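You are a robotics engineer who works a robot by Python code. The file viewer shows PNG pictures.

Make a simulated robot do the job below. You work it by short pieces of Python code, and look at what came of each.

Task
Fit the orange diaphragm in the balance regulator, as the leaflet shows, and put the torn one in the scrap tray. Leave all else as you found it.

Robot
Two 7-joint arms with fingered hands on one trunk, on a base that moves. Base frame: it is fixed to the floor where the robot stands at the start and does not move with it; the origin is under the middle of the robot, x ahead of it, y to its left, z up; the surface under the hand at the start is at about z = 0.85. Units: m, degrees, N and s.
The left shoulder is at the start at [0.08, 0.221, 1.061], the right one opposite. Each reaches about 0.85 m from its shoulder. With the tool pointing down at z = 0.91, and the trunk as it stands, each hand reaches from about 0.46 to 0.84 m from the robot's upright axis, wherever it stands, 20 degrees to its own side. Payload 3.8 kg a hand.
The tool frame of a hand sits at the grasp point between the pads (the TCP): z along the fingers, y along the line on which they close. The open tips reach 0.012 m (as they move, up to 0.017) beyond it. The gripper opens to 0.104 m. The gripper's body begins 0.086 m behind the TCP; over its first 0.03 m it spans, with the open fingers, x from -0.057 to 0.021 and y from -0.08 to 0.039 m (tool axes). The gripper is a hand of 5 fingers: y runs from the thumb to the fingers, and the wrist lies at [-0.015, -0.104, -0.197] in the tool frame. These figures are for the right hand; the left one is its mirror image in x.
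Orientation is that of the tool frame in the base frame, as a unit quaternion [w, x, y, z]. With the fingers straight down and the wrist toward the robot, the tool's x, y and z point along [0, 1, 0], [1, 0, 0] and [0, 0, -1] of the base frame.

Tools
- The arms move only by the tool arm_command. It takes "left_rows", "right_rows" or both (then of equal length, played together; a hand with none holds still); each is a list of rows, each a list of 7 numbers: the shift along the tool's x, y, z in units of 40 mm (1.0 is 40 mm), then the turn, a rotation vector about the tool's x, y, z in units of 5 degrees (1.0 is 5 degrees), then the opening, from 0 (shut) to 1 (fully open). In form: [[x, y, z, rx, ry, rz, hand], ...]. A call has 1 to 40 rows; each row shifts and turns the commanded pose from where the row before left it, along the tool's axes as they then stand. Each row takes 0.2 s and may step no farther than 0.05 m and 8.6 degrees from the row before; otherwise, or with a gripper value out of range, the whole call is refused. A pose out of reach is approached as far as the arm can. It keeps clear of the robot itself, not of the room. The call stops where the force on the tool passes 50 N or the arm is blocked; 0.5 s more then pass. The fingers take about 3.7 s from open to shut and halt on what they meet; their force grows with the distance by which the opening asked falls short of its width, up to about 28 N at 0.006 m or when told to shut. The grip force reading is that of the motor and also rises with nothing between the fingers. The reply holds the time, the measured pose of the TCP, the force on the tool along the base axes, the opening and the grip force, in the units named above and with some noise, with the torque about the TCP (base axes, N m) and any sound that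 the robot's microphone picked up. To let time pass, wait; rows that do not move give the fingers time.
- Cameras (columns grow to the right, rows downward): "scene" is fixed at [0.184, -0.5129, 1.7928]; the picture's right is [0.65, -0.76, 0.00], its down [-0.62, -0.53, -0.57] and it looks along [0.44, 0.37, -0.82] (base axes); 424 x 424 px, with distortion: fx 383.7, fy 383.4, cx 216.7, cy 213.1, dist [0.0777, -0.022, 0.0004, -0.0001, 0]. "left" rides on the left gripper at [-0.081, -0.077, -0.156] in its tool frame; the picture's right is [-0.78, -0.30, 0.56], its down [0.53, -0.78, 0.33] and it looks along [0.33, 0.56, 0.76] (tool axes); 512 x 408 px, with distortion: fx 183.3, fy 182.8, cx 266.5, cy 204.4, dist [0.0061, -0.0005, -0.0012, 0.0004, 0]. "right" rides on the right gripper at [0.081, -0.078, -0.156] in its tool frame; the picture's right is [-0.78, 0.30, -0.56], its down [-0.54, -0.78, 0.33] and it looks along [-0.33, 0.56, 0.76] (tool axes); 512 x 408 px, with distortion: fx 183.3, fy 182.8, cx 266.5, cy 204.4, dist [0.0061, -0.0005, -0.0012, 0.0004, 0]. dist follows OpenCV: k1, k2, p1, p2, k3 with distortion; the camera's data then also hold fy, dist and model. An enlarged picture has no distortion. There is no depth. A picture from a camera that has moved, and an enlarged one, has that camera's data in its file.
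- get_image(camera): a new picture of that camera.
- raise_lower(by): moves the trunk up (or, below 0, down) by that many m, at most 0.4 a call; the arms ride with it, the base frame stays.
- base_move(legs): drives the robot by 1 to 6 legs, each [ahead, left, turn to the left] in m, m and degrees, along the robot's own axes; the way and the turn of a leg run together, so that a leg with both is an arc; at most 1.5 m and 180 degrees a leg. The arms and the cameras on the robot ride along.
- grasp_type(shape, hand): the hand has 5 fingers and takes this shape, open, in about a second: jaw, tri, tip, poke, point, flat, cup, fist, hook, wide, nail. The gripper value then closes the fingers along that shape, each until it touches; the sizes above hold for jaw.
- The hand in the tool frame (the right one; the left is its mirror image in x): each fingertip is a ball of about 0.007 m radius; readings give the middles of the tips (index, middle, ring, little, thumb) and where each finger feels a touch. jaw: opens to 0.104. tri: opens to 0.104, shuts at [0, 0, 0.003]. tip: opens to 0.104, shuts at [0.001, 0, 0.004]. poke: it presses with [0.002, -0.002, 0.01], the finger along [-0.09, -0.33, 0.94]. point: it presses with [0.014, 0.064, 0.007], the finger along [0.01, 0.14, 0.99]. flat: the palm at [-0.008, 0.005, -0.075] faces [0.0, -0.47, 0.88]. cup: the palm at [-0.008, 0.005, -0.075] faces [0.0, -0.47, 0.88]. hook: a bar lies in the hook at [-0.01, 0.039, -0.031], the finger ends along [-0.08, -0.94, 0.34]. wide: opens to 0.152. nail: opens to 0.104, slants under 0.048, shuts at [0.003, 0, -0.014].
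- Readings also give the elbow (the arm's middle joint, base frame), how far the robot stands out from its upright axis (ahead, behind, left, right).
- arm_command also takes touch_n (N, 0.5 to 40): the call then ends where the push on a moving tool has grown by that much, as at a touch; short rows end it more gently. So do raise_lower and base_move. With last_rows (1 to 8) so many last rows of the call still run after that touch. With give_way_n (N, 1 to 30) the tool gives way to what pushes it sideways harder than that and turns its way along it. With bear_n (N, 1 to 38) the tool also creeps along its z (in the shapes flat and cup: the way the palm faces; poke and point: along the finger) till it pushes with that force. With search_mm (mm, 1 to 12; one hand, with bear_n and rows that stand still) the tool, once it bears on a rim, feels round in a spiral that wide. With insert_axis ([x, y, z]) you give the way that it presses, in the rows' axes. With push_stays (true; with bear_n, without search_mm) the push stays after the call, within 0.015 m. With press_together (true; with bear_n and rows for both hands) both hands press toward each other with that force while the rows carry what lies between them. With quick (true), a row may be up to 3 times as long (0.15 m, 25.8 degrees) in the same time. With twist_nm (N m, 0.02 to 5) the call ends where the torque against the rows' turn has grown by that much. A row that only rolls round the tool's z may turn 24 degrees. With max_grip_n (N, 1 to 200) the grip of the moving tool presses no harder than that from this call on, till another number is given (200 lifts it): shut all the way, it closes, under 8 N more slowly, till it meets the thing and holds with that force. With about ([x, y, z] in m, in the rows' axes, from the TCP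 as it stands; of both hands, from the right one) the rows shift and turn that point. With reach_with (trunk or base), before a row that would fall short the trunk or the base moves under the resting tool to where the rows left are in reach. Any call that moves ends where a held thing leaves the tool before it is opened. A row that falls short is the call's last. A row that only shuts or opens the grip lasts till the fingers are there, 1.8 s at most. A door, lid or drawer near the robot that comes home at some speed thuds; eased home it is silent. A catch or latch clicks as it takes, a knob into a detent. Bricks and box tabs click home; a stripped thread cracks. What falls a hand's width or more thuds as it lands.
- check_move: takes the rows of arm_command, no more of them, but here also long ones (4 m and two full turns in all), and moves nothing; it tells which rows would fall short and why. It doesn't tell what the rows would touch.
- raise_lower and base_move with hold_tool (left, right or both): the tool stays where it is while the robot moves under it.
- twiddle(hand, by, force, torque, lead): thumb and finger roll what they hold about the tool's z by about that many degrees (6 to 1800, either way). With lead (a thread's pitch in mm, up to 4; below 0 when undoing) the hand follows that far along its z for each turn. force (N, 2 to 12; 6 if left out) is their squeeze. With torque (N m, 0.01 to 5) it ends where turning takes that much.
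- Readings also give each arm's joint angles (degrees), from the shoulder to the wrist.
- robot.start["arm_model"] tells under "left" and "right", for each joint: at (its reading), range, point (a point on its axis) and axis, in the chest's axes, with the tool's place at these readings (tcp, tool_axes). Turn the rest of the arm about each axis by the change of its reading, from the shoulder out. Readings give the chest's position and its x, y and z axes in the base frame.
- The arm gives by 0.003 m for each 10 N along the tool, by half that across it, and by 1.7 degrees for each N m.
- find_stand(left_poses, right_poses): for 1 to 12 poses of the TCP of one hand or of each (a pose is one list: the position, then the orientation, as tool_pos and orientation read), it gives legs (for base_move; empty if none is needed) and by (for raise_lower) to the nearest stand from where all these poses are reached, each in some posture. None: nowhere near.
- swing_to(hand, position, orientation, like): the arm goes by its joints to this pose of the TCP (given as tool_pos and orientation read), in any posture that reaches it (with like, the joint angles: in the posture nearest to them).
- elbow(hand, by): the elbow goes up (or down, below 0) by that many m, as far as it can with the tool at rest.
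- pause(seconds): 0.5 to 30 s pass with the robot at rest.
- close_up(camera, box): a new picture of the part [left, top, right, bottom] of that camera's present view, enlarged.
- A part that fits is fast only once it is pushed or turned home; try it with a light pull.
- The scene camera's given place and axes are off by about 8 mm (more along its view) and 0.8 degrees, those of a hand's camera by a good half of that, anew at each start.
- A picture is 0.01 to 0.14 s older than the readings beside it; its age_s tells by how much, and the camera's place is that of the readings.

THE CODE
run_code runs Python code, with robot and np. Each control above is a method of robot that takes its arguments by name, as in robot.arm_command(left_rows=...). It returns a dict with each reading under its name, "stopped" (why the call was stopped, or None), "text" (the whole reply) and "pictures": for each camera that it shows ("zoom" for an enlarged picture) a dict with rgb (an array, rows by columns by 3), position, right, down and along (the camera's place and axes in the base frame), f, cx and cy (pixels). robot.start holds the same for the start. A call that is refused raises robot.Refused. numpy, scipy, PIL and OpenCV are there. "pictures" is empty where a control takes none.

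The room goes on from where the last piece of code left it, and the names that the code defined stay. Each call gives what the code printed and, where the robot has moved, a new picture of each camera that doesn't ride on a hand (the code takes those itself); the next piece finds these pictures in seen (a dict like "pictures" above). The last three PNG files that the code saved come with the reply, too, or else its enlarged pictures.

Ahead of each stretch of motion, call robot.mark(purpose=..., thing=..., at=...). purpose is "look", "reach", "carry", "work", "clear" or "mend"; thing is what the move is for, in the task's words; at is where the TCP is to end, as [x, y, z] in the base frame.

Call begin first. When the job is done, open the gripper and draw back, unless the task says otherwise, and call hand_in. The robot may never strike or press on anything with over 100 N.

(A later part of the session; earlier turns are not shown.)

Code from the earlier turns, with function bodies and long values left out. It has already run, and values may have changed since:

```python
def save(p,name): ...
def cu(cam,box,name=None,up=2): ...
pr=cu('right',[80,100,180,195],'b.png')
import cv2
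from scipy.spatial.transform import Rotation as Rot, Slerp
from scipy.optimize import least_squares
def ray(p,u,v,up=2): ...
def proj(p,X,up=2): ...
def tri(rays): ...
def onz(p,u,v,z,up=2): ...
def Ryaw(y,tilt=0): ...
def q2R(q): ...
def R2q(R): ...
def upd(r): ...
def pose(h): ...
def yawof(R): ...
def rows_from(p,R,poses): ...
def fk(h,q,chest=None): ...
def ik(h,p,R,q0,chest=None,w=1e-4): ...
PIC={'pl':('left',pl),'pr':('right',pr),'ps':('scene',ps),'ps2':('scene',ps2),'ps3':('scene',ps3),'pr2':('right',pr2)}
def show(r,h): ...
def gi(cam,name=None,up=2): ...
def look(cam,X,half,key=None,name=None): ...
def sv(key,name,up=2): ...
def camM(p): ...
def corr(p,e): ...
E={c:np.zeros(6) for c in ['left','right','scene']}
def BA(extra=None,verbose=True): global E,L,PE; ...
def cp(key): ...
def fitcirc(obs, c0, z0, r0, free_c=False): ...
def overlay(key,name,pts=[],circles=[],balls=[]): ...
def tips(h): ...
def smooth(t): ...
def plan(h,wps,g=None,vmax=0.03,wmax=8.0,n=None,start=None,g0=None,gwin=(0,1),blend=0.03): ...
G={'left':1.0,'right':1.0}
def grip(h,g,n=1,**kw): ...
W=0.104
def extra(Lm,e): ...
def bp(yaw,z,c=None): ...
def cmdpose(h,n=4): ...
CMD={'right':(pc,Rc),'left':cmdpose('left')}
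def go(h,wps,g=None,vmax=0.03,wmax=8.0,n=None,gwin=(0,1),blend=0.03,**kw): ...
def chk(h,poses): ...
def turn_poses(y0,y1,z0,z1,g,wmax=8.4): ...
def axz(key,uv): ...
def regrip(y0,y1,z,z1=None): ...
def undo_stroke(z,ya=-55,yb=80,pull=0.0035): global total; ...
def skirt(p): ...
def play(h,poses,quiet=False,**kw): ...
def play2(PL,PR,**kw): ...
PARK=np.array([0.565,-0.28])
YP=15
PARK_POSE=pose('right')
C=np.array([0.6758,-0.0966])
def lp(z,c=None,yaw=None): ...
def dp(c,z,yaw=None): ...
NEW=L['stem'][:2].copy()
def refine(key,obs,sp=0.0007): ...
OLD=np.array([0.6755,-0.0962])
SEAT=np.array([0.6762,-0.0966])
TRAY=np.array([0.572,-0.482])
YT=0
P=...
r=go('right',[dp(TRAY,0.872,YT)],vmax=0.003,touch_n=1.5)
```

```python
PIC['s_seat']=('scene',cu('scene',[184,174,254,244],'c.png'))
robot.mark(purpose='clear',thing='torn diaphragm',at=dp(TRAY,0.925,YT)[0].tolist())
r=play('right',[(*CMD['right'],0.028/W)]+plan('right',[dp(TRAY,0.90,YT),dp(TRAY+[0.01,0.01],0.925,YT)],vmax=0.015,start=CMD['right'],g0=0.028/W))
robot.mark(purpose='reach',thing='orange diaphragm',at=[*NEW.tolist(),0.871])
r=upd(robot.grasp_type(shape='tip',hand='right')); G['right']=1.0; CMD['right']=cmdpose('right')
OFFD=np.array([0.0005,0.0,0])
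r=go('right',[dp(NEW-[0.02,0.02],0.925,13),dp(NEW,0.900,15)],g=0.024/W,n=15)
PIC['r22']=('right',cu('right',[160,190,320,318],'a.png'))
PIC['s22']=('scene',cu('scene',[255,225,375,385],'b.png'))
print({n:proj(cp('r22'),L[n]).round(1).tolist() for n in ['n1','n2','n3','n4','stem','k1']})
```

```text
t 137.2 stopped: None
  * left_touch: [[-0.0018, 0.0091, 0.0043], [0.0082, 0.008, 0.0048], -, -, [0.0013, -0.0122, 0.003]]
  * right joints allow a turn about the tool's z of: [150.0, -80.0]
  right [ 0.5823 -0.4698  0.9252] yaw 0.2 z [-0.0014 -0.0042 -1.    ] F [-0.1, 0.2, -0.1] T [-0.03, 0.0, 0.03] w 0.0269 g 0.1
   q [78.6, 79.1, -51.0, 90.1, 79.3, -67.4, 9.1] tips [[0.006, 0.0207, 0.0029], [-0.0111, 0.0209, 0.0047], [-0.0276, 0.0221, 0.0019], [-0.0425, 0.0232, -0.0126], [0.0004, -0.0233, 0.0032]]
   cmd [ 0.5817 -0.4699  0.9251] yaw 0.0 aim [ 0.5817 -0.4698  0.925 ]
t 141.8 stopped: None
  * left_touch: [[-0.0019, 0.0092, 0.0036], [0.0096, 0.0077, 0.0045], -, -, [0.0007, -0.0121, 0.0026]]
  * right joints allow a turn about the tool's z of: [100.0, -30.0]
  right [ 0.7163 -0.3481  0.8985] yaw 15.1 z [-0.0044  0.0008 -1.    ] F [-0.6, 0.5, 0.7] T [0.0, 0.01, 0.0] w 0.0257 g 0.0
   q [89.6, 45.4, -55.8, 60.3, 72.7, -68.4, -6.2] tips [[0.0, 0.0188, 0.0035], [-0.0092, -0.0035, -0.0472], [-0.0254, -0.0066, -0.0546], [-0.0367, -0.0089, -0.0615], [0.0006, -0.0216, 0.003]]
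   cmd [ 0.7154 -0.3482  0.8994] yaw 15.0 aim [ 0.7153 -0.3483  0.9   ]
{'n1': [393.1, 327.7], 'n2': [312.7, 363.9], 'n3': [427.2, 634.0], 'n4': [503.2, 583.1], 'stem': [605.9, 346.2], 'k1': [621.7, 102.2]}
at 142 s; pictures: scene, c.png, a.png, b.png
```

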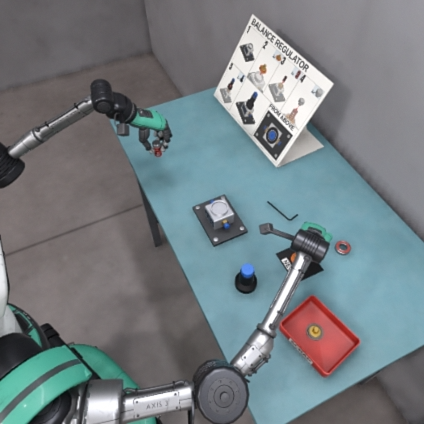

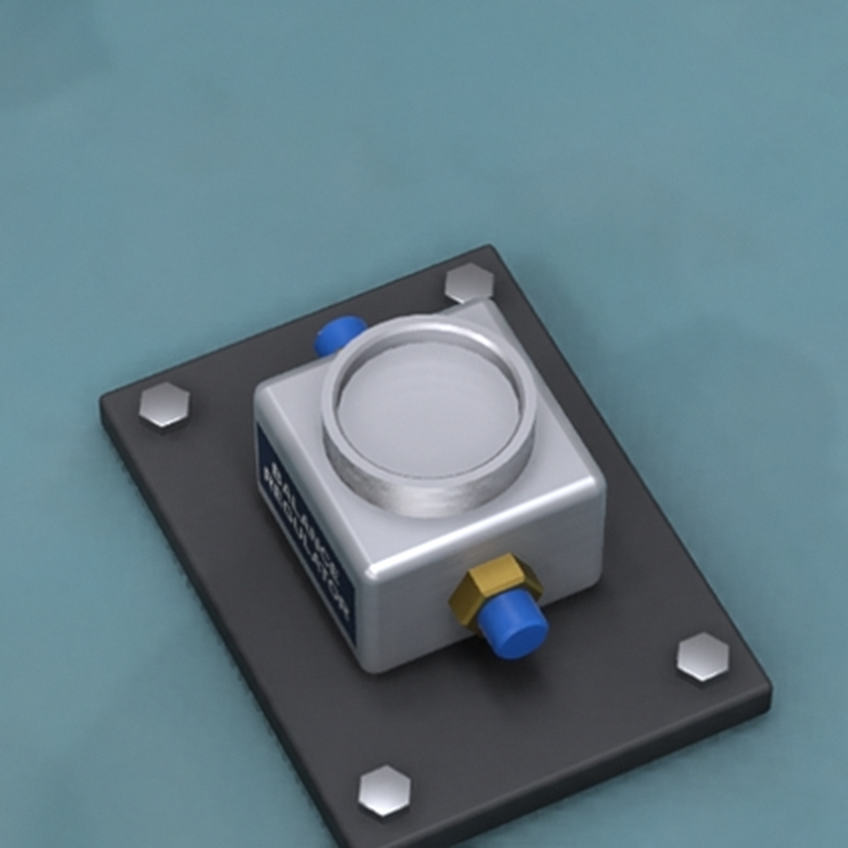

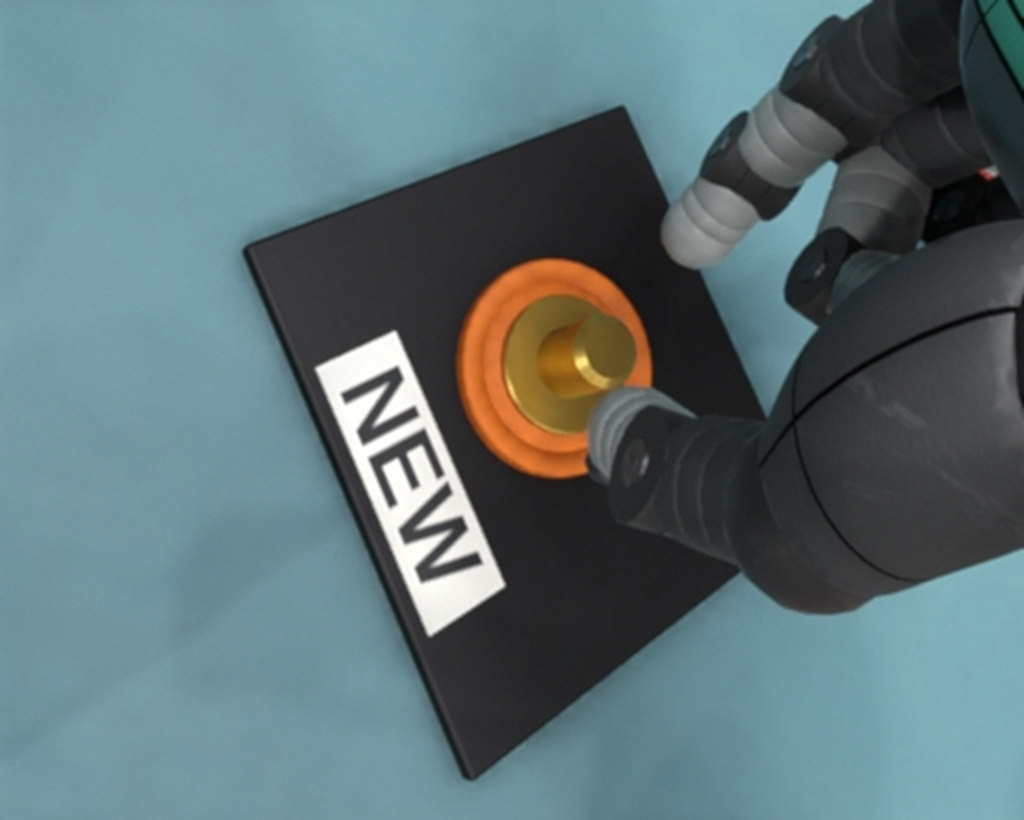

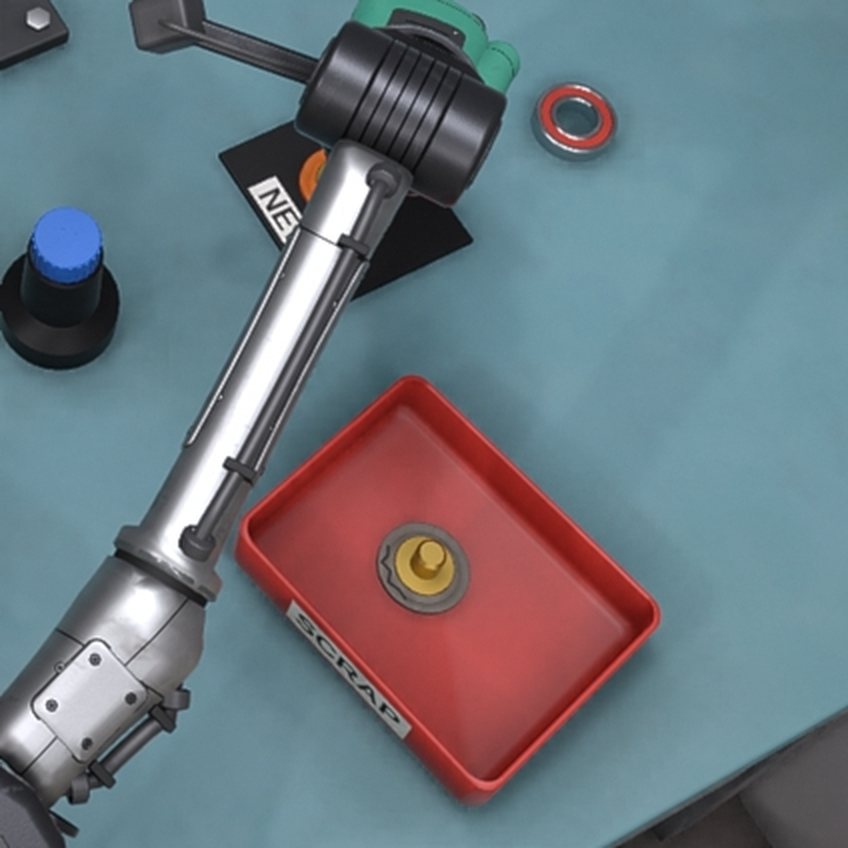

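```python
MOUNT={}
for h,keys in [('right',['r22']),('left',[])]:
    pass
p,R=pose('right'); pic=PIC['r22'][1]
print(R.T@(pic['position']-p),Rot.from_matrix(R.T@camM(pic)).as_rotvec())
p0,R0_=np.array(robot.start['right_tool_pos']),q2R(robot.start['right_orientation'])
print(R0_.T@(pr['position']-p0),Rot.from_matrix(R0_.T@camM(pr)).as_rotvec())
p1,R1=PARK_POSE; pic=PIC['r14'][1]
print(R1.T@(pic['position']-p1),Rot.from_matrix(R1.T@camM(pic)).as_rotvec())
print(refine('r22',dict(n1=(396,330),n2=(315,367),n3=(430,637),n4=(506,586),stem=(608,347),k1=(624,105))))
def truepose(key,h):
    c,pic=PIC[key]; a=corr(pic,E[c]); b=cp(key); p,R=pose(h)
    D=camM(b)@camM(a).T
    return b['position']+D@(p-a['position']),D@R
p,R=truepose('r22','right'); print(p,CMD['right'][0],R.T@(L['stem']-p))
PE['s_seat']=np.zeros(6)
print(refine('s_seat',dict(A=(469.5,283),B=(703,654.5),C=(385,789),D=(165,403))))
print(refine('r20',dict(A=(481,61.5),B=(673,495),C=(389,702),D=(169,171))))
print('neck inner',fitcirc([(cp('s_seat'),[(335,404),(524,404),(429,327),(429,480)]),(cp('r20'),[(440,315),(522,208),(535,427),(470,393),(466,238)])],C,0.917,0.022,True))
print('neck outer',fitcirc([(cp('s_seat'),[(322,404),(537,404),(429,314),(429,491)]),(cp('r20'),[(427,315),(520,195),(535,441)])],C,0.917,0.025,True))
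```

```text
[ 0.0817 -0.0778 -0.1564] [-0.6793  0.6703  2.5071]
[ 0.0817 -0.077  -0.1573] [-0.6729  0.6738  2.5076]
[ 0.08   -0.0767 -0.157 ] [-0.6726  0.6675  2.5081]
(np.float64(1.5), array([-0.    ,  0.0003, -0.0001]), array([ 0.0605, -0.036 ,  0.0497]))
[ 0.7164 -0.3475  0.8983] [ 0.7154 -0.3482  0.8994] [-0.     -0.0012  0.025 ]
(np.float64(0.4), array([-0., -0., -0.]), array([ 0.003 , -0.006 , -0.0043]))
(np.float64(0.3), array([ 0.0003, -0.0001,  0.0001]), array([-0.0149,  0.0761,  0.0709]))
neck inner (array([ 0.9153,  0.0221,  0.6764, -0.0964]), np.float64(0.0003))
neck outer (array([ 0.9159,  0.0251,  0.6764, -0.0965]), np.float64(0.0004))
at 142 s; pictures: none, as the robot has not moved
```

```python
OFFD=np.array([0.0005,-0.0003,0])
robot.mark(purpose='reach',thing='orange diaphragm',at=dp(NEW,0.871)[0].tolist())
r=go('right',[dp(NEW,0.871)],vmax=0.007,touch_n=4)
r=grip('right',0.0,n=2,max_grip_n=5)
PIC['r23']=('right',cu('right',[190,200,320,304],'a.png'))
```

```text
t 143.9 stopped: None
  * left_touch: [[-0.002, 0.0088, 0.0045], [0.0091, 0.0081, 0.0056], -, -, [0.0014, -0.0115, 0.0029]]
  * right joints allow a turn about the tool's z of: [100.0, -30.0]
  right [ 0.7159 -0.3477  0.8692] yaw 15.0 z [-0.0044  0.0009 -1.    ] F [-1.1, -0.1, 0.4] T [0.02, -0.01, -0.02] w 0.0257 g 0.0
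   q [86.3, 45.8, -55.7, 60.9, 72.3, -65.4, -6.3] tips [[0.0, 0.0188, 0.0035], [-0.0092, -0.0035, -0.0472], [-0.0254, -0.0066, -0.0546], [-0.0367, -0.0089, -0.0615], [0.0006, -0.0216, 0.003]]
   cmd [ 0.7155 -0.3482  0.8709] yaw 15.0 aim [ 0.7156 -0.3482  0.871 ]
t 145.8 stopped: None
  * left_mean force: [-0.02, -0.12, -0.64]
  * left_touch: [[-0.0011, 0.0084, 0.0035], [0.0092, 0.0079, 0.004], -, -, [0.0016, -0.0124, 0.0035]]
  * right_mean force: [0.06, 0.0, 0.85]
  * right_touch: [[-0.0004, 0.0103, 0.0084], -, -, -, [0.0001, -0.0071, 0.0042]]
  * right joints allow a turn about the tool's z of: [100.0, -30.0]
  right [ 0.7143 -0.348   0.871 ] yaw 15.0 z [-0.0044  0.0009 -1.    ] F [0.8, 0.2, 2.1] T [0.01, -0.04, 0.0] w 0.0091 g 4.8
   q [86.3, 45.8, -55.7, 60.9, 72.3, -65.4, -6.3] tips [[0.0005, 0.0121, 0.0045], [-0.0092, -0.0034, -0.054], [-0.0246, -0.0069, -0.0615], [-0.0356, -0.0081, -0.0677], [-0.0008, -0.013, 0.0025]]
at 146 s; pictures: scene, a.png
```

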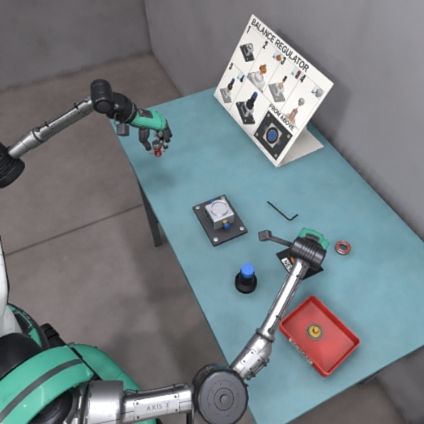

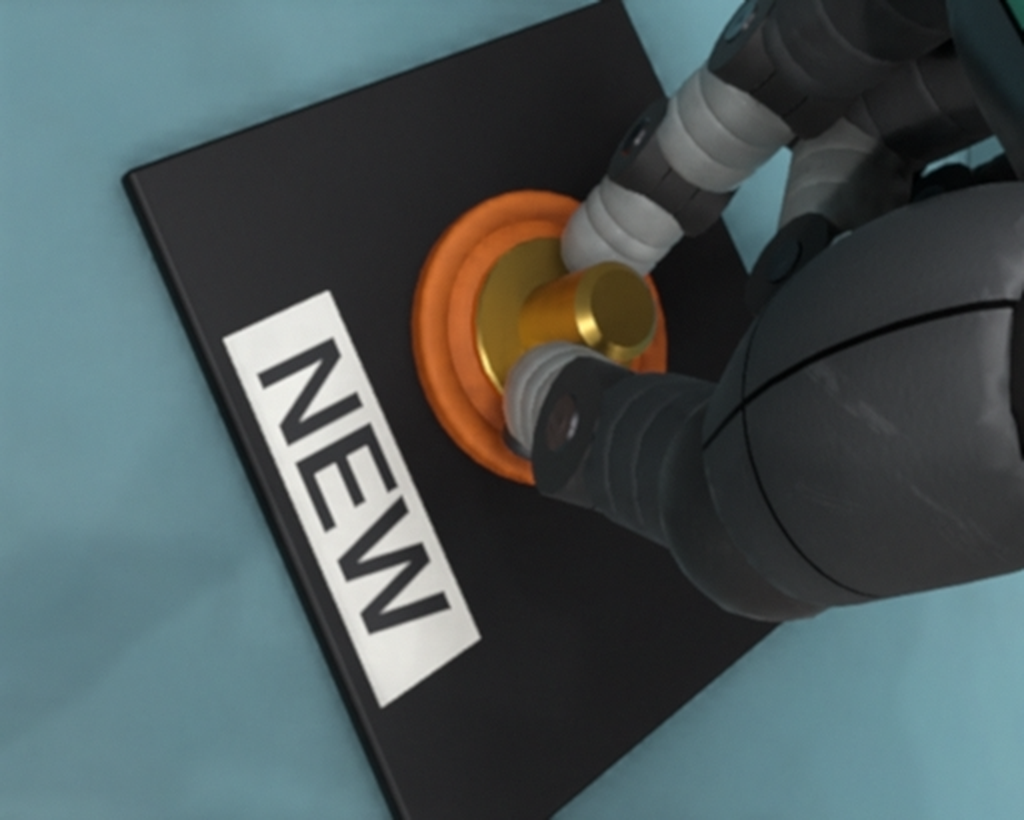

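```python
print(refine('r23',dict(n1=(329,290),n2=(223,338),n3=(382,708),n4=(482,638))))
CMD['right']=cmdpose('right'); PICK_CMD=CMD['right']
SEAT=np.array([0.6763,-0.0965])
robot.mark(purpose='carry',thing='orange diaphragm',at=dp(SEAT,0.929)[0].tolist())
P=plan('right',[dp(NEW,0.879)],n=2,start=CMD['right'])
P+=plan('right',[dp(NEW,0.925),dp(NEW+(SEAT-NEW)*0.5,0.965),dp(SEAT,0.965),dp(SEAT,0.944)],vmax=0.024,start=P[-1][:2],blend=0.04)
r=play('right',P)
PIC['r24']=('right',cu('right',[190,200,320,304],'a.png'))
PIC['r24w']=('right',cu('right',[145,195,325,339],'b.png'))
PIC['l24']=('left',cu('left',[335,62,465,166],'c.png'))
```

```text
(np.float64(0.7), array([ 0.0005,  0.0009, -0.0006]), array([ 0.0912, -0.0757,  0.0345]))
t 150.2 stopped: None
  * left_touch: [[-0.002, 0.0095, 0.0042], [0.0089, 0.0086, 0.0051], -, -, [0.0016, -0.0114, 0.0032]]
  * right_touch: [[0.0007, 0.0094, 0.0053], -, -, -, [0.0003, -0.0062, 0.0044]]
  * right joints allow a turn about the tool's z of: [100.0, -70.0]
  right [ 0.676  -0.0967  0.9427] yaw 15.0 z [-0.0044  0.0009 -1.    ] F [-0.4, -0.1, -0.7] T [0.01, -0.01, -0.02] w 0.0086 g 4.8
   q [94.8, 29.4, -62.7, 80.0, 58.8, -78.6, 29.8] tips [[0.0006, 0.014, 0.0047], [-0.0084, -0.0036, -0.0564], [-0.0251, -0.0055, -0.0635], [-0.0366, -0.0058, -0.0683], [0.0, -0.0111, 0.0033]]
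   cmd [ 0.6766 -0.0968  0.9442] yaw 15.0 aim [ 0.6767 -0.0969  0.944 ]
at 150 s; pictures: scene, a.png, b.png, c.png
```

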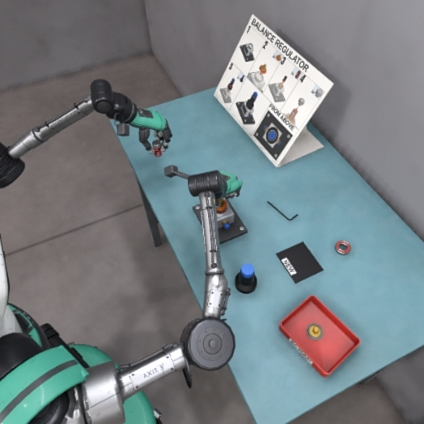

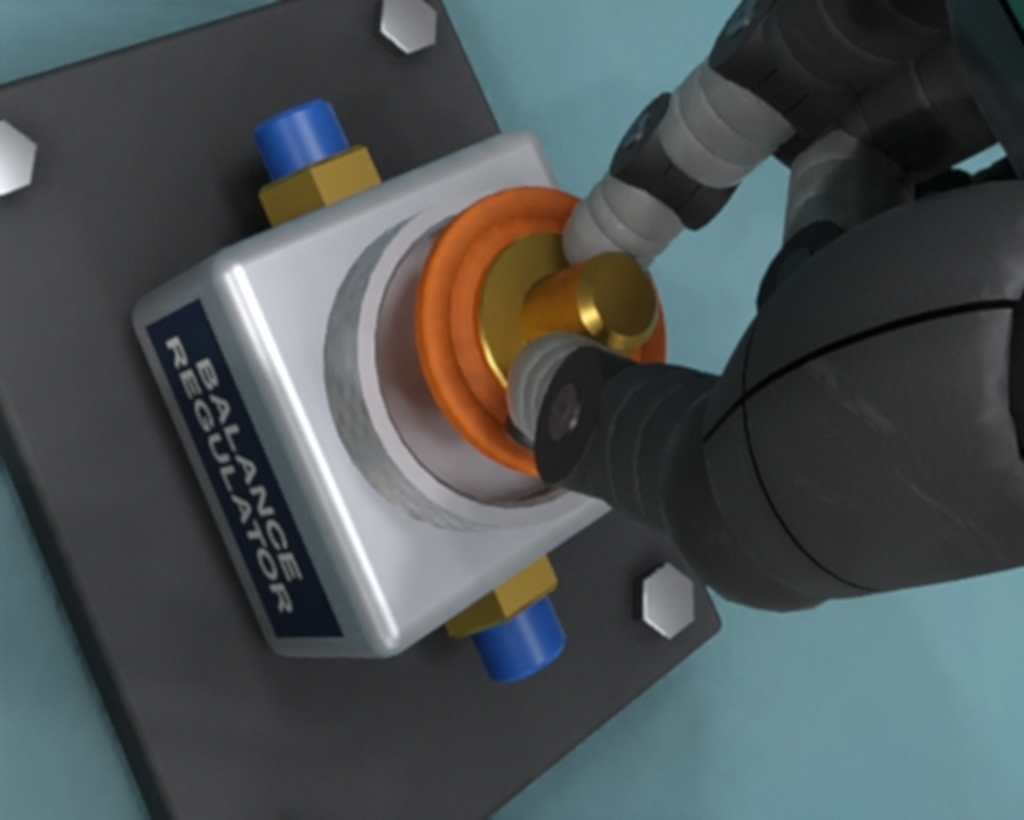

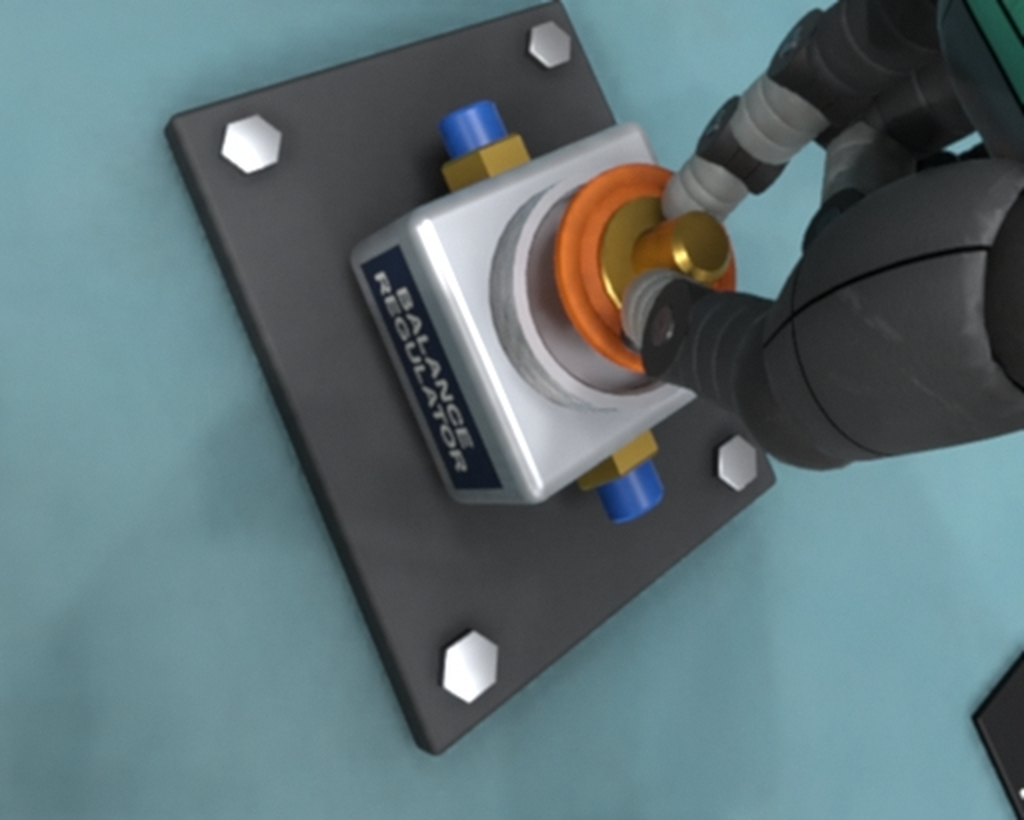

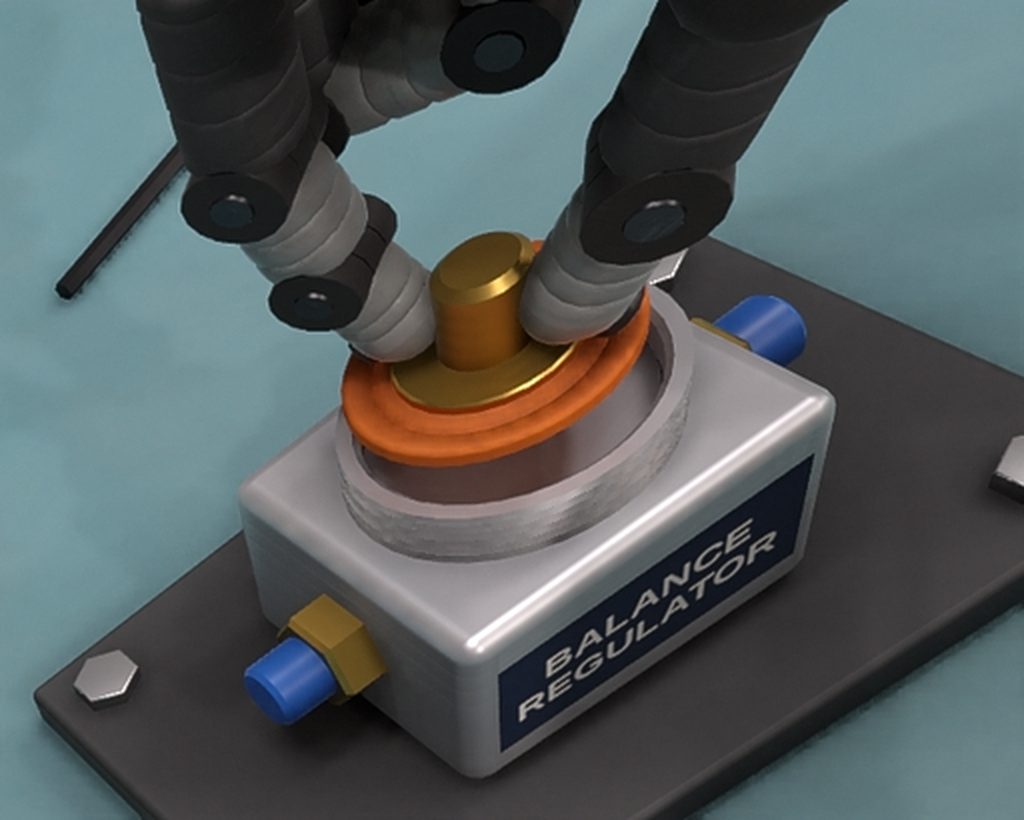

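```python
print(refine('r24w',dict(A=(550,44),B=(737,463),C=(470.5,666.5),D=(252,144))))
print({k:np.array(PIC['r24'][1][k])-np.array(PIC['r24w'][1][k]) for k in ['position','right']})
PE['r24']=PE['r24w']
PIC['l24w']=('left',cu('left',[330,60,500,196],'a.png'))
print({n:proj(cp('l24w'),L[n]).round(1).tolist() for n in 'ABCD'})
def boltc(key,n):
    q=cp(key); u=proj(q,L[n],up=1); 
    a=np.linspace(0,2*np.pi,24); ring=proj(q,L[n]+0.0095*np.c_[np.cos(a),np.sin(a),0*a],up=1)
    m=np.zeros(q['rgb'].shape[:2],np.uint8); cv2.fillPoly(m,[np.round(ring).astype(np.int32)],1)
    g=q['rgb'][...,0].astype(float); v=g[m>0]; lo,hi=np.percentile(v,25),np.percentile(v,70)
    b=((g>(lo+hi)/2)&(m>0)); ys,xs=np.nonzero(b)
    return (float((xs.mean()+0.5)*2-0.5),float((ys.mean()+0.5)*2-0.5))
o={n:boltc('l24w',n) for n in 'ACD'}; print(o, {n:boltc('r24w',n) for n in 'ABCD'})
print(refine('l24w',o)); PE['l24']=PE['l24w']
print('stem',tri([ray(cp('r24'),621,295),ray(cp('l24'),483,261)]))
def fit_torus(obs,x0,Rm=None,rt=0.0016,stem=None):
    a=np.linspace(0,2*np.pi,720)
    def f(x):
        Rr=Rot.from_rotvec([x[3],x[4],0]).as_matrix(); RR=x[5] if Rm is None else Rm
        cir=x[:3]+(np.c_[np.cos(a),np.sin(a),0*a]*RR)@Rr.T; res=[]
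        for p,uvs in obs:
            for uv in uvs:
                o,d=ray(p,*uv); X=o+d*((x[:3]-o)@Rr[:,2])/(d@Rr[:,2])
                res.append(np.sign(np.linalg.norm(X-x[:3])-RR)*np.linalg.norm(np.cross(cir-o,d),axis=1).min()-rt)
        for p,uv in (stem or []):
            o,d=ray(p,*uv); res+=list(np.cross(x[:3]+Rr[:,2]*0.0197-o,d))
        return np.r_[res,0.002*x[3:5],1e-3*(x[5]-0.02)]
    s=least_squares(f,np.r_[x0,0,0,0.02],x_scale=[.001]*3+[.05]*2+[.001]); return s.x[:3],np.degrees(s.x[3:5]),s.x[5],np.abs(s.fun).max()
print('on card',fit_torus([(cp('r22'),[(457,365),(553,258),(652,372),(556,478)]),(cp('ps'),[(161,441),(320,445),(245,514),(236,373)]),(cp('r1_card'),[(408,365),(490,251),(485,474)])],[*NEW,0.854],stem=[(cp('r22'),(608,347)),(cp('ps'),(252,409)),(cp('r1_card'),(542,374))]))
print('held',fit_torus([(cp('r24'),[(415,315),(525,187),(666,345),(530,476)]),(cp('l24'),[(342,395),(650,305),(430,466)])],[*SEAT,0.927],stem=[(cp('r24'),(621,295)),(cp('l24'),(483,261))]))
print('neck inner',fitcirc([(cp('l24'),[(677,355),(460,503),(351,440),(600,452)]),(cp('r24'),[(376,350),(510,507),(410,455)])],C,0.917,0.022,True))
```

```text
(np.float64(0.6), array([0.    , 0.0005, 0.0005]), array([0.0283, 0.0211, 0.0637]))
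{'position': array([0., 0., 0.]), 'right': array([0., 0., 0.])}
{'A': [117.6, 527.5], 'B': [531.8, 210.7], 'C': [844.2, 359.5], 'D': [318.2, 711.4]}
{'A': (112.41798107255521, 528.4873817034701), 'C': (836.1829590488771, 361.2344782034346), 'D': (311.684584178499, 712.4553752535497)} {'A': (549.5786516853933, 44.37640449438202), 'B': (736.86, 463.29), 'C': (469.6994301994302, 667.0811965811965), 'D': (250.8004846526656, 143.88933764135703)}
(np.float64(0.6), array([-0.0005, -0.0005, -0.0003]), array([0.0072, 0.0975, 0.005 ]))
stem (array([ 0.6775, -0.0939,  0.948 ]), [0.0001, 0.0001])
on card (array([ 0.7153, -0.3482,  0.8537]), array([-0.8143, -0.4191]), np.float64(0.019771657609154995), np.float64(0.0003151950003663223))
held (array([ 0.6777, -0.0951,  0.9273]), array([-1.7142,  0.9173]), np.float64(0.019397968224986045), np.float64(0.00030721302059916536))
neck inner (array([ 0.9191,  0.0226,  0.6758, -0.0958]), np.float64(0.0008))
at 150 s; pictures: a.png
```

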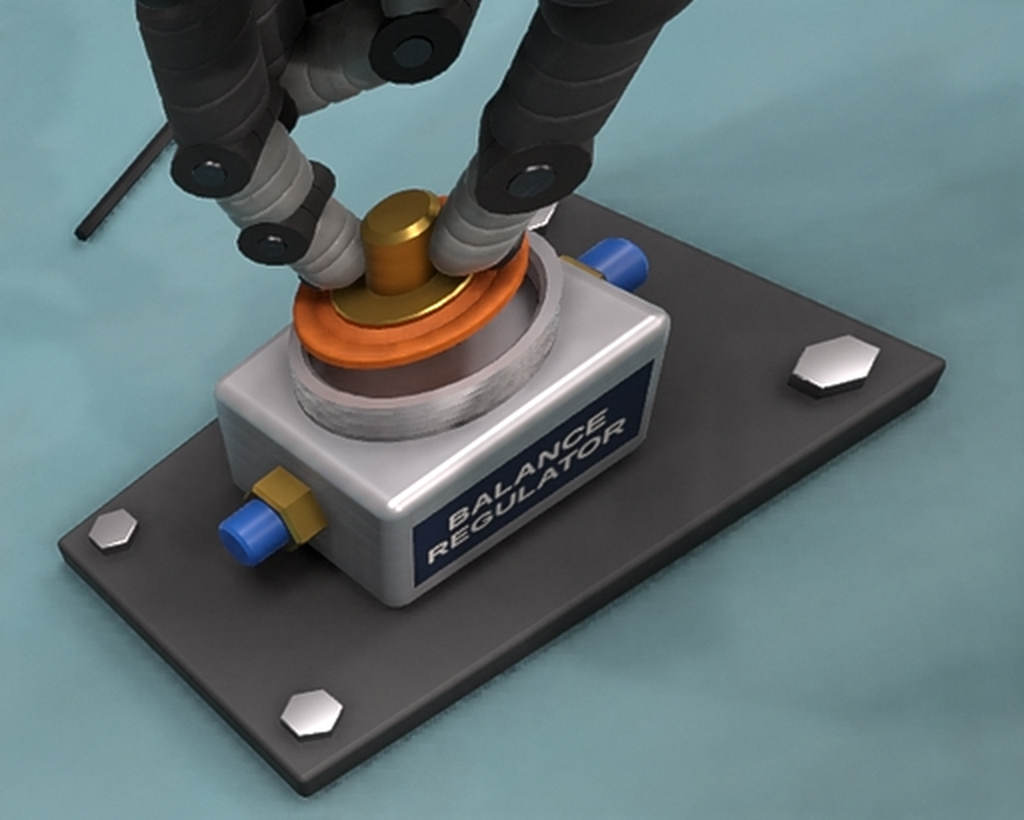

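```python
pc,Rc=CMD['right']; t=pc+[-0.0014,-0.0012,0]
robot.mark(purpose='carry',thing='orange diaphragm',at=[t[0],t[1],0.9285])
r=go('right',[([t[0],t[1],0.940],Ryaw(15)),([t[0],t[1],0.9265],Ryaw(15))],vmax=0.002,blend=0.002,touch_n=2.0)
PIC['r25']=('right',cu('right',[190,200,320,304],'a.png'))
PIC['l25']=('left',cu('left',[335,62,465,166],'c.png'))
```

```text
t 152.9 stopped: stopped in row 11 (right hand): the force on the tool changed by as much as was asked; the commanded pose now lies on the row's line, as far along as the tool got
  * left_touch: [[-0.0017, 0.0083, 0.0042], [0.0094, 0.0075, 0.0044], -, -, [0.0016, -0.0113, 0.0027]]
  * right_touch: [[0.0004, 0.0091, 0.0058], -, -, -, [-0.0001, -0.0059, 0.0046]]
  * right joints allow a turn about the tool's z of: [100.0, -80.0]
  * stopped in row 11 (right hand): the force on the tool changed by as much as was asked; the commanded pose now lies on the row's line, as far along as the tool got
  right [ 0.6736 -0.098   0.9307] yaw 15.0 z [-0.0044  0.0009 -1.    ] F [-0.1, 0.6, 0.8] T [0.0, 0.0, -0.03] w 0.0088 g 5.0
   q [93.3, 30.2, -62.8, 81.1, 58.1, -77.7, 30.2] tips [[0.0006, 0.014, 0.0047], [-0.0084, -0.0036, -0.0564], [-0.0251, -0.0055, -0.0635], [-0.0366, -0.0058, -0.0683], [0.0, -0.0111, 0.0033]]
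   cmd [ 0.6752 -0.098   0.9312] yaw 15.0 aim [ 0.6752 -0.098   0.9265]
at 153 s; pictures: scene, a.png, c.png
```

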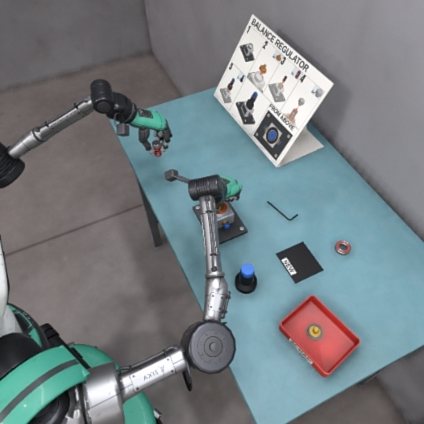

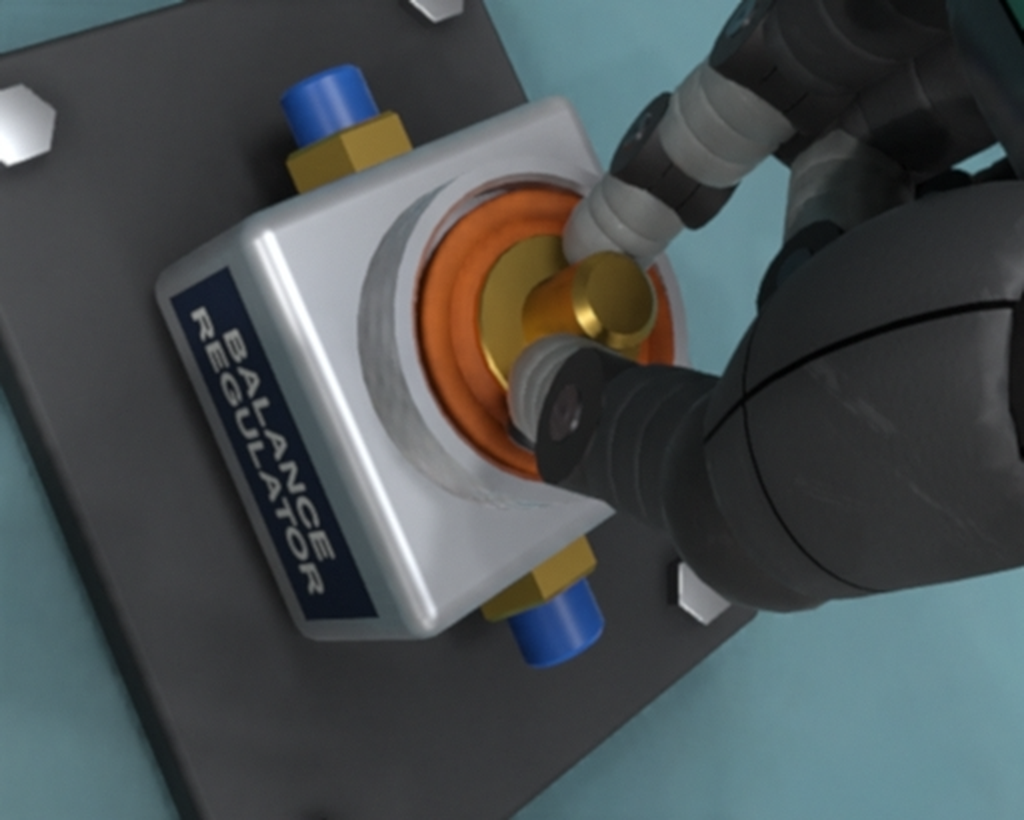

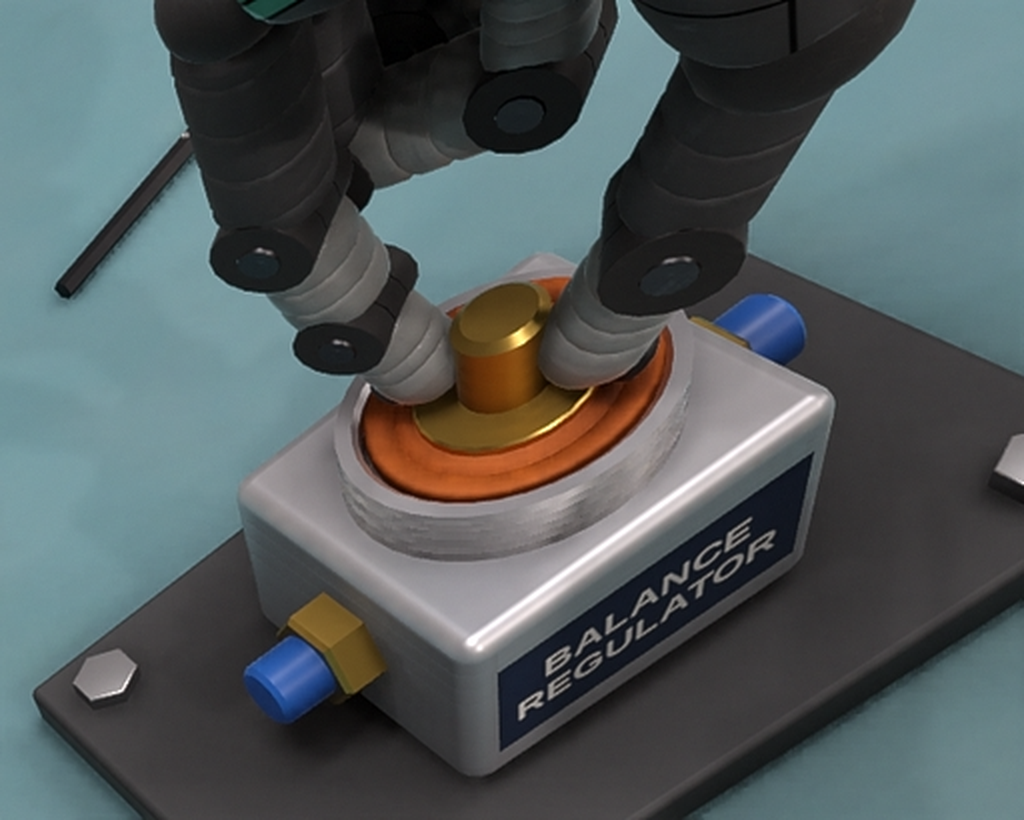

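```python
pc,Rc=CMD['right']; t=pc+[0.0,0.0012,0]
robot.mark(purpose='work',thing='seat the orange diaphragm',at=[t[0],t[1],0.9275])
r=go('right',[([t[0],t[1],0.931],Ryaw(15)),([t[0],t[1],0.9255],Ryaw(15))],vmax=0.0012,blend=0.0005,touch_n=3.0)
PIC['r26']=('right',cu('right',[190,200,320,304],'a.png'))
PIC['l26']=('left',cu('left',[335,62,465,166],'c.png'))
```

```text
t 154.8 stopped: stopped in row 7 (right hand): the force on the tool changed by as much as was asked; the commanded pose now lies on the row's line, as far along as the tool got
  * left_touch: [[-0.0032, 0.009, 0.0039], [0.0096, 0.0091, 0.0053], -, -, [0.0017, -0.0113, 0.0035]]
  * right_touch: [[0.0012, 0.0097, 0.0079], -, -, -, [0.0004, -0.0058, 0.003]]
  * right joints allow a turn about the tool's z of: [100.0, -70.0]
  * stopped in row 7 (right hand): the force on the tool changed by as much as was asked; the commanded pose now lies on the row's line, as far along as the tool got
  right [ 0.6761 -0.0976  0.9304] yaw 15.0 z [-0.0016  0.0012 -1.    ] F [-0.2, -0.2, 1.7] T [0.01, -0.02, 0.02] w 0.0089 g 5.2
   q [93.1, 30.0, -62.9, 81.0, 57.8, -77.5, 30.3] tips [[0.0006, 0.014, 0.0047], [-0.0084, -0.0036, -0.0564], [-0.0251, -0.0055, -0.0635], [-0.0366, -0.0058, -0.0683], [0.0003, -0.0121, 0.0032]]
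   cmd [ 0.6752 -0.0968  0.9292] yaw 15.0 aim [ 0.6752 -0.0968  0.9255]
at 155 s; pictures: scene, a.png, c.png
```

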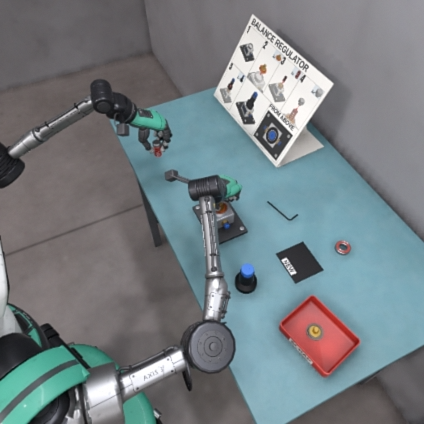

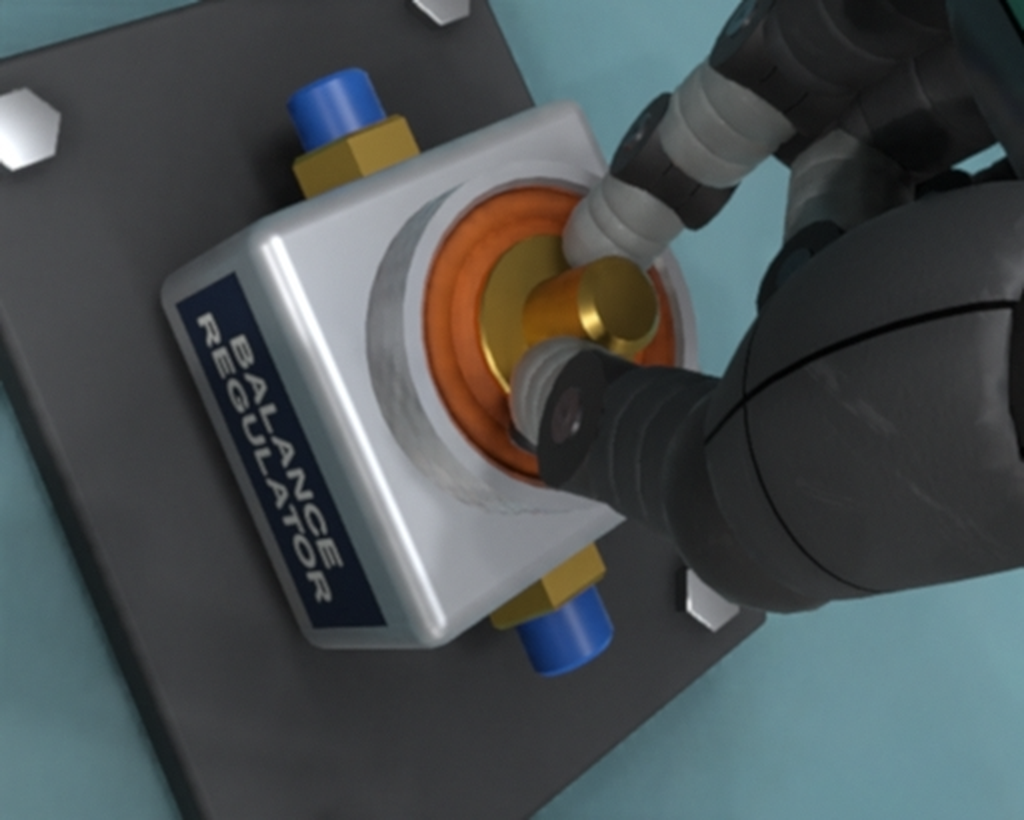

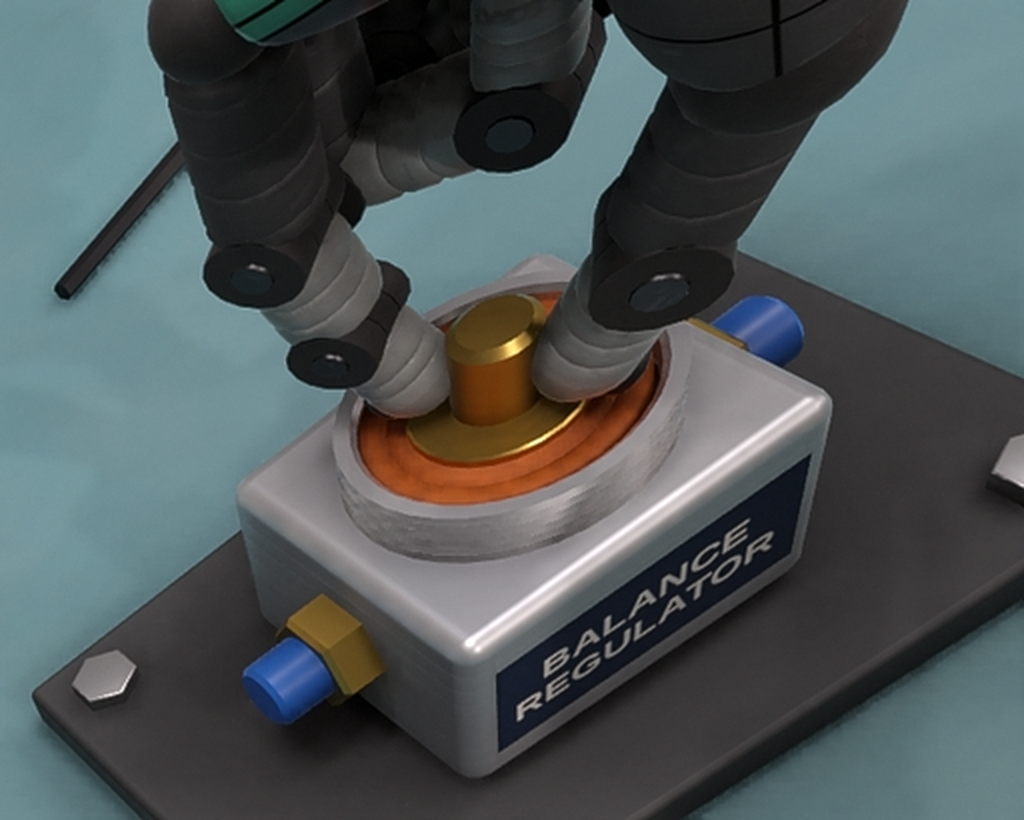

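```python
pc,Rc=CMD['right']
robot.mark(purpose='clear',thing='orange diaphragm',at=[pc[0],pc[1],0.97])
r=play('right',[(pc,Rc,0.021/W)]+plan('right',[([pc[0],pc[1],0.955],Rc),([pc[0]-0.005,pc[1]-0.01,0.97],Rc)],vmax=0.011,start=CMD['right'],g0=0.021/W))
r=upd(robot.grasp_type(shape='jaw',hand='right')); G['right']=1.0
for h in CMD: CMD[h]=cmdpose(h)
robot.mark(purpose='carry',thing='spring with its button',at=lp(0.945,SEAT)[0].tolist())
PR=plan('right',[bp(YP,0.97,PARK)],g=0.05/W,vmax=0.025,start=CMD['right'])
PL=[(*CMD['left'],G['left'])]*3+plan('left',[lp(0.995,SEAT),lp(0.970,SEAT)],vmax=0.02,start=CMD['left'])
r=play2(PL,PR)
PIC['s27']=('scene',cu('scene',[184,168,254,238],'a.png'))
PIC['l27']=('left',cu('left',[215,195,385,331],'b.png'))
look('right',[*C,0.93],75,'r27','c.png');
```

```text
t 157.7 stopped: None
  * left_touch: [[-0.003, 0.0077, 0.0044], [0.0095, 0.0083, 0.0044], -, -, [0.0012, -0.0108, 0.0025]]
  * right joints allow a turn about the tool's z of: [100.0, -80.0]
  right [ 0.6707 -0.1064  0.9691] yaw 15.0 z [-0.0044  0.0009 -1.    ] F [0.3, 0.0, 0.3] T [0.0, -0.03, -0.02] w 0.0195 g 0.0
   q [96.3, 30.4, -60.5, 80.8, 60.1, -81.7, 28.7] tips [[0.0, 0.0183, 0.0041], [-0.0085, -0.0037, -0.0469], [-0.0242, -0.0075, -0.0548], [-0.0366, -0.0095, -0.062], [0.0, -0.0175, 0.0031]]
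   cmd [ 0.6702 -0.1069  0.97  ] yaw 15.0 aim [ 0.6702 -0.1068  0.97  ]
t 162.7 stopped: None
  * left_touch: [[-0.0038, 0.0088, 0.0037], [0.0101, 0.0086, 0.0043], -, -, [0.0023, -0.0121, 0.0028]]
  * left joints allow a turn about the tool's z of: [40.0, -50.0]
  * right joints allow a turn about the tool's z of: [160.0, -110.0]
  left [ 0.6764 -0.1     0.9708] yaw -28.0 z [ 0.  0. -1.] F [-0.9, -0.7, -1.5] T [0.01, 0.0, 0.0] w 0.0121 g 6.8
   q [102.9, -1.5, -65.0, 52.3, 59.1, -74.5, 22.5] tips [[-0.0061, 0.0121, 0.0046], [0.0126, 0.0134, 0.0048], [0.0274, 0.006, 0.0006], [0.0429, 0.0086, -0.0112], [-0.0004, -0.0169, 0.0036]]
  right [ 0.562  -0.2789  0.9705] yaw 15.0 z [-0.0044  0.0009 -1.    ] F [0.5, -0.2, 0.6] T [0.0, 0.02, 0.02] w 0.0504 g 0.1
   q [84.2, 67.5, -49.1, 108.3, 75.9, -79.5, 21.5] tips [[0.0054, 0.0317, 0.0035], [-0.0111, 0.0332, 0.0042], [-0.0276, 0.0331, 0.0001], [-0.0417, 0.0334, -0.0123], [-0.0002, -0.0331, 0.0029]]
cmd [ 0.6756 -0.0993  0.97  ] [ 0.5616 -0.2784  0.9695]
at 163 s; pictures: scene, a.png, b.png, c.png
```

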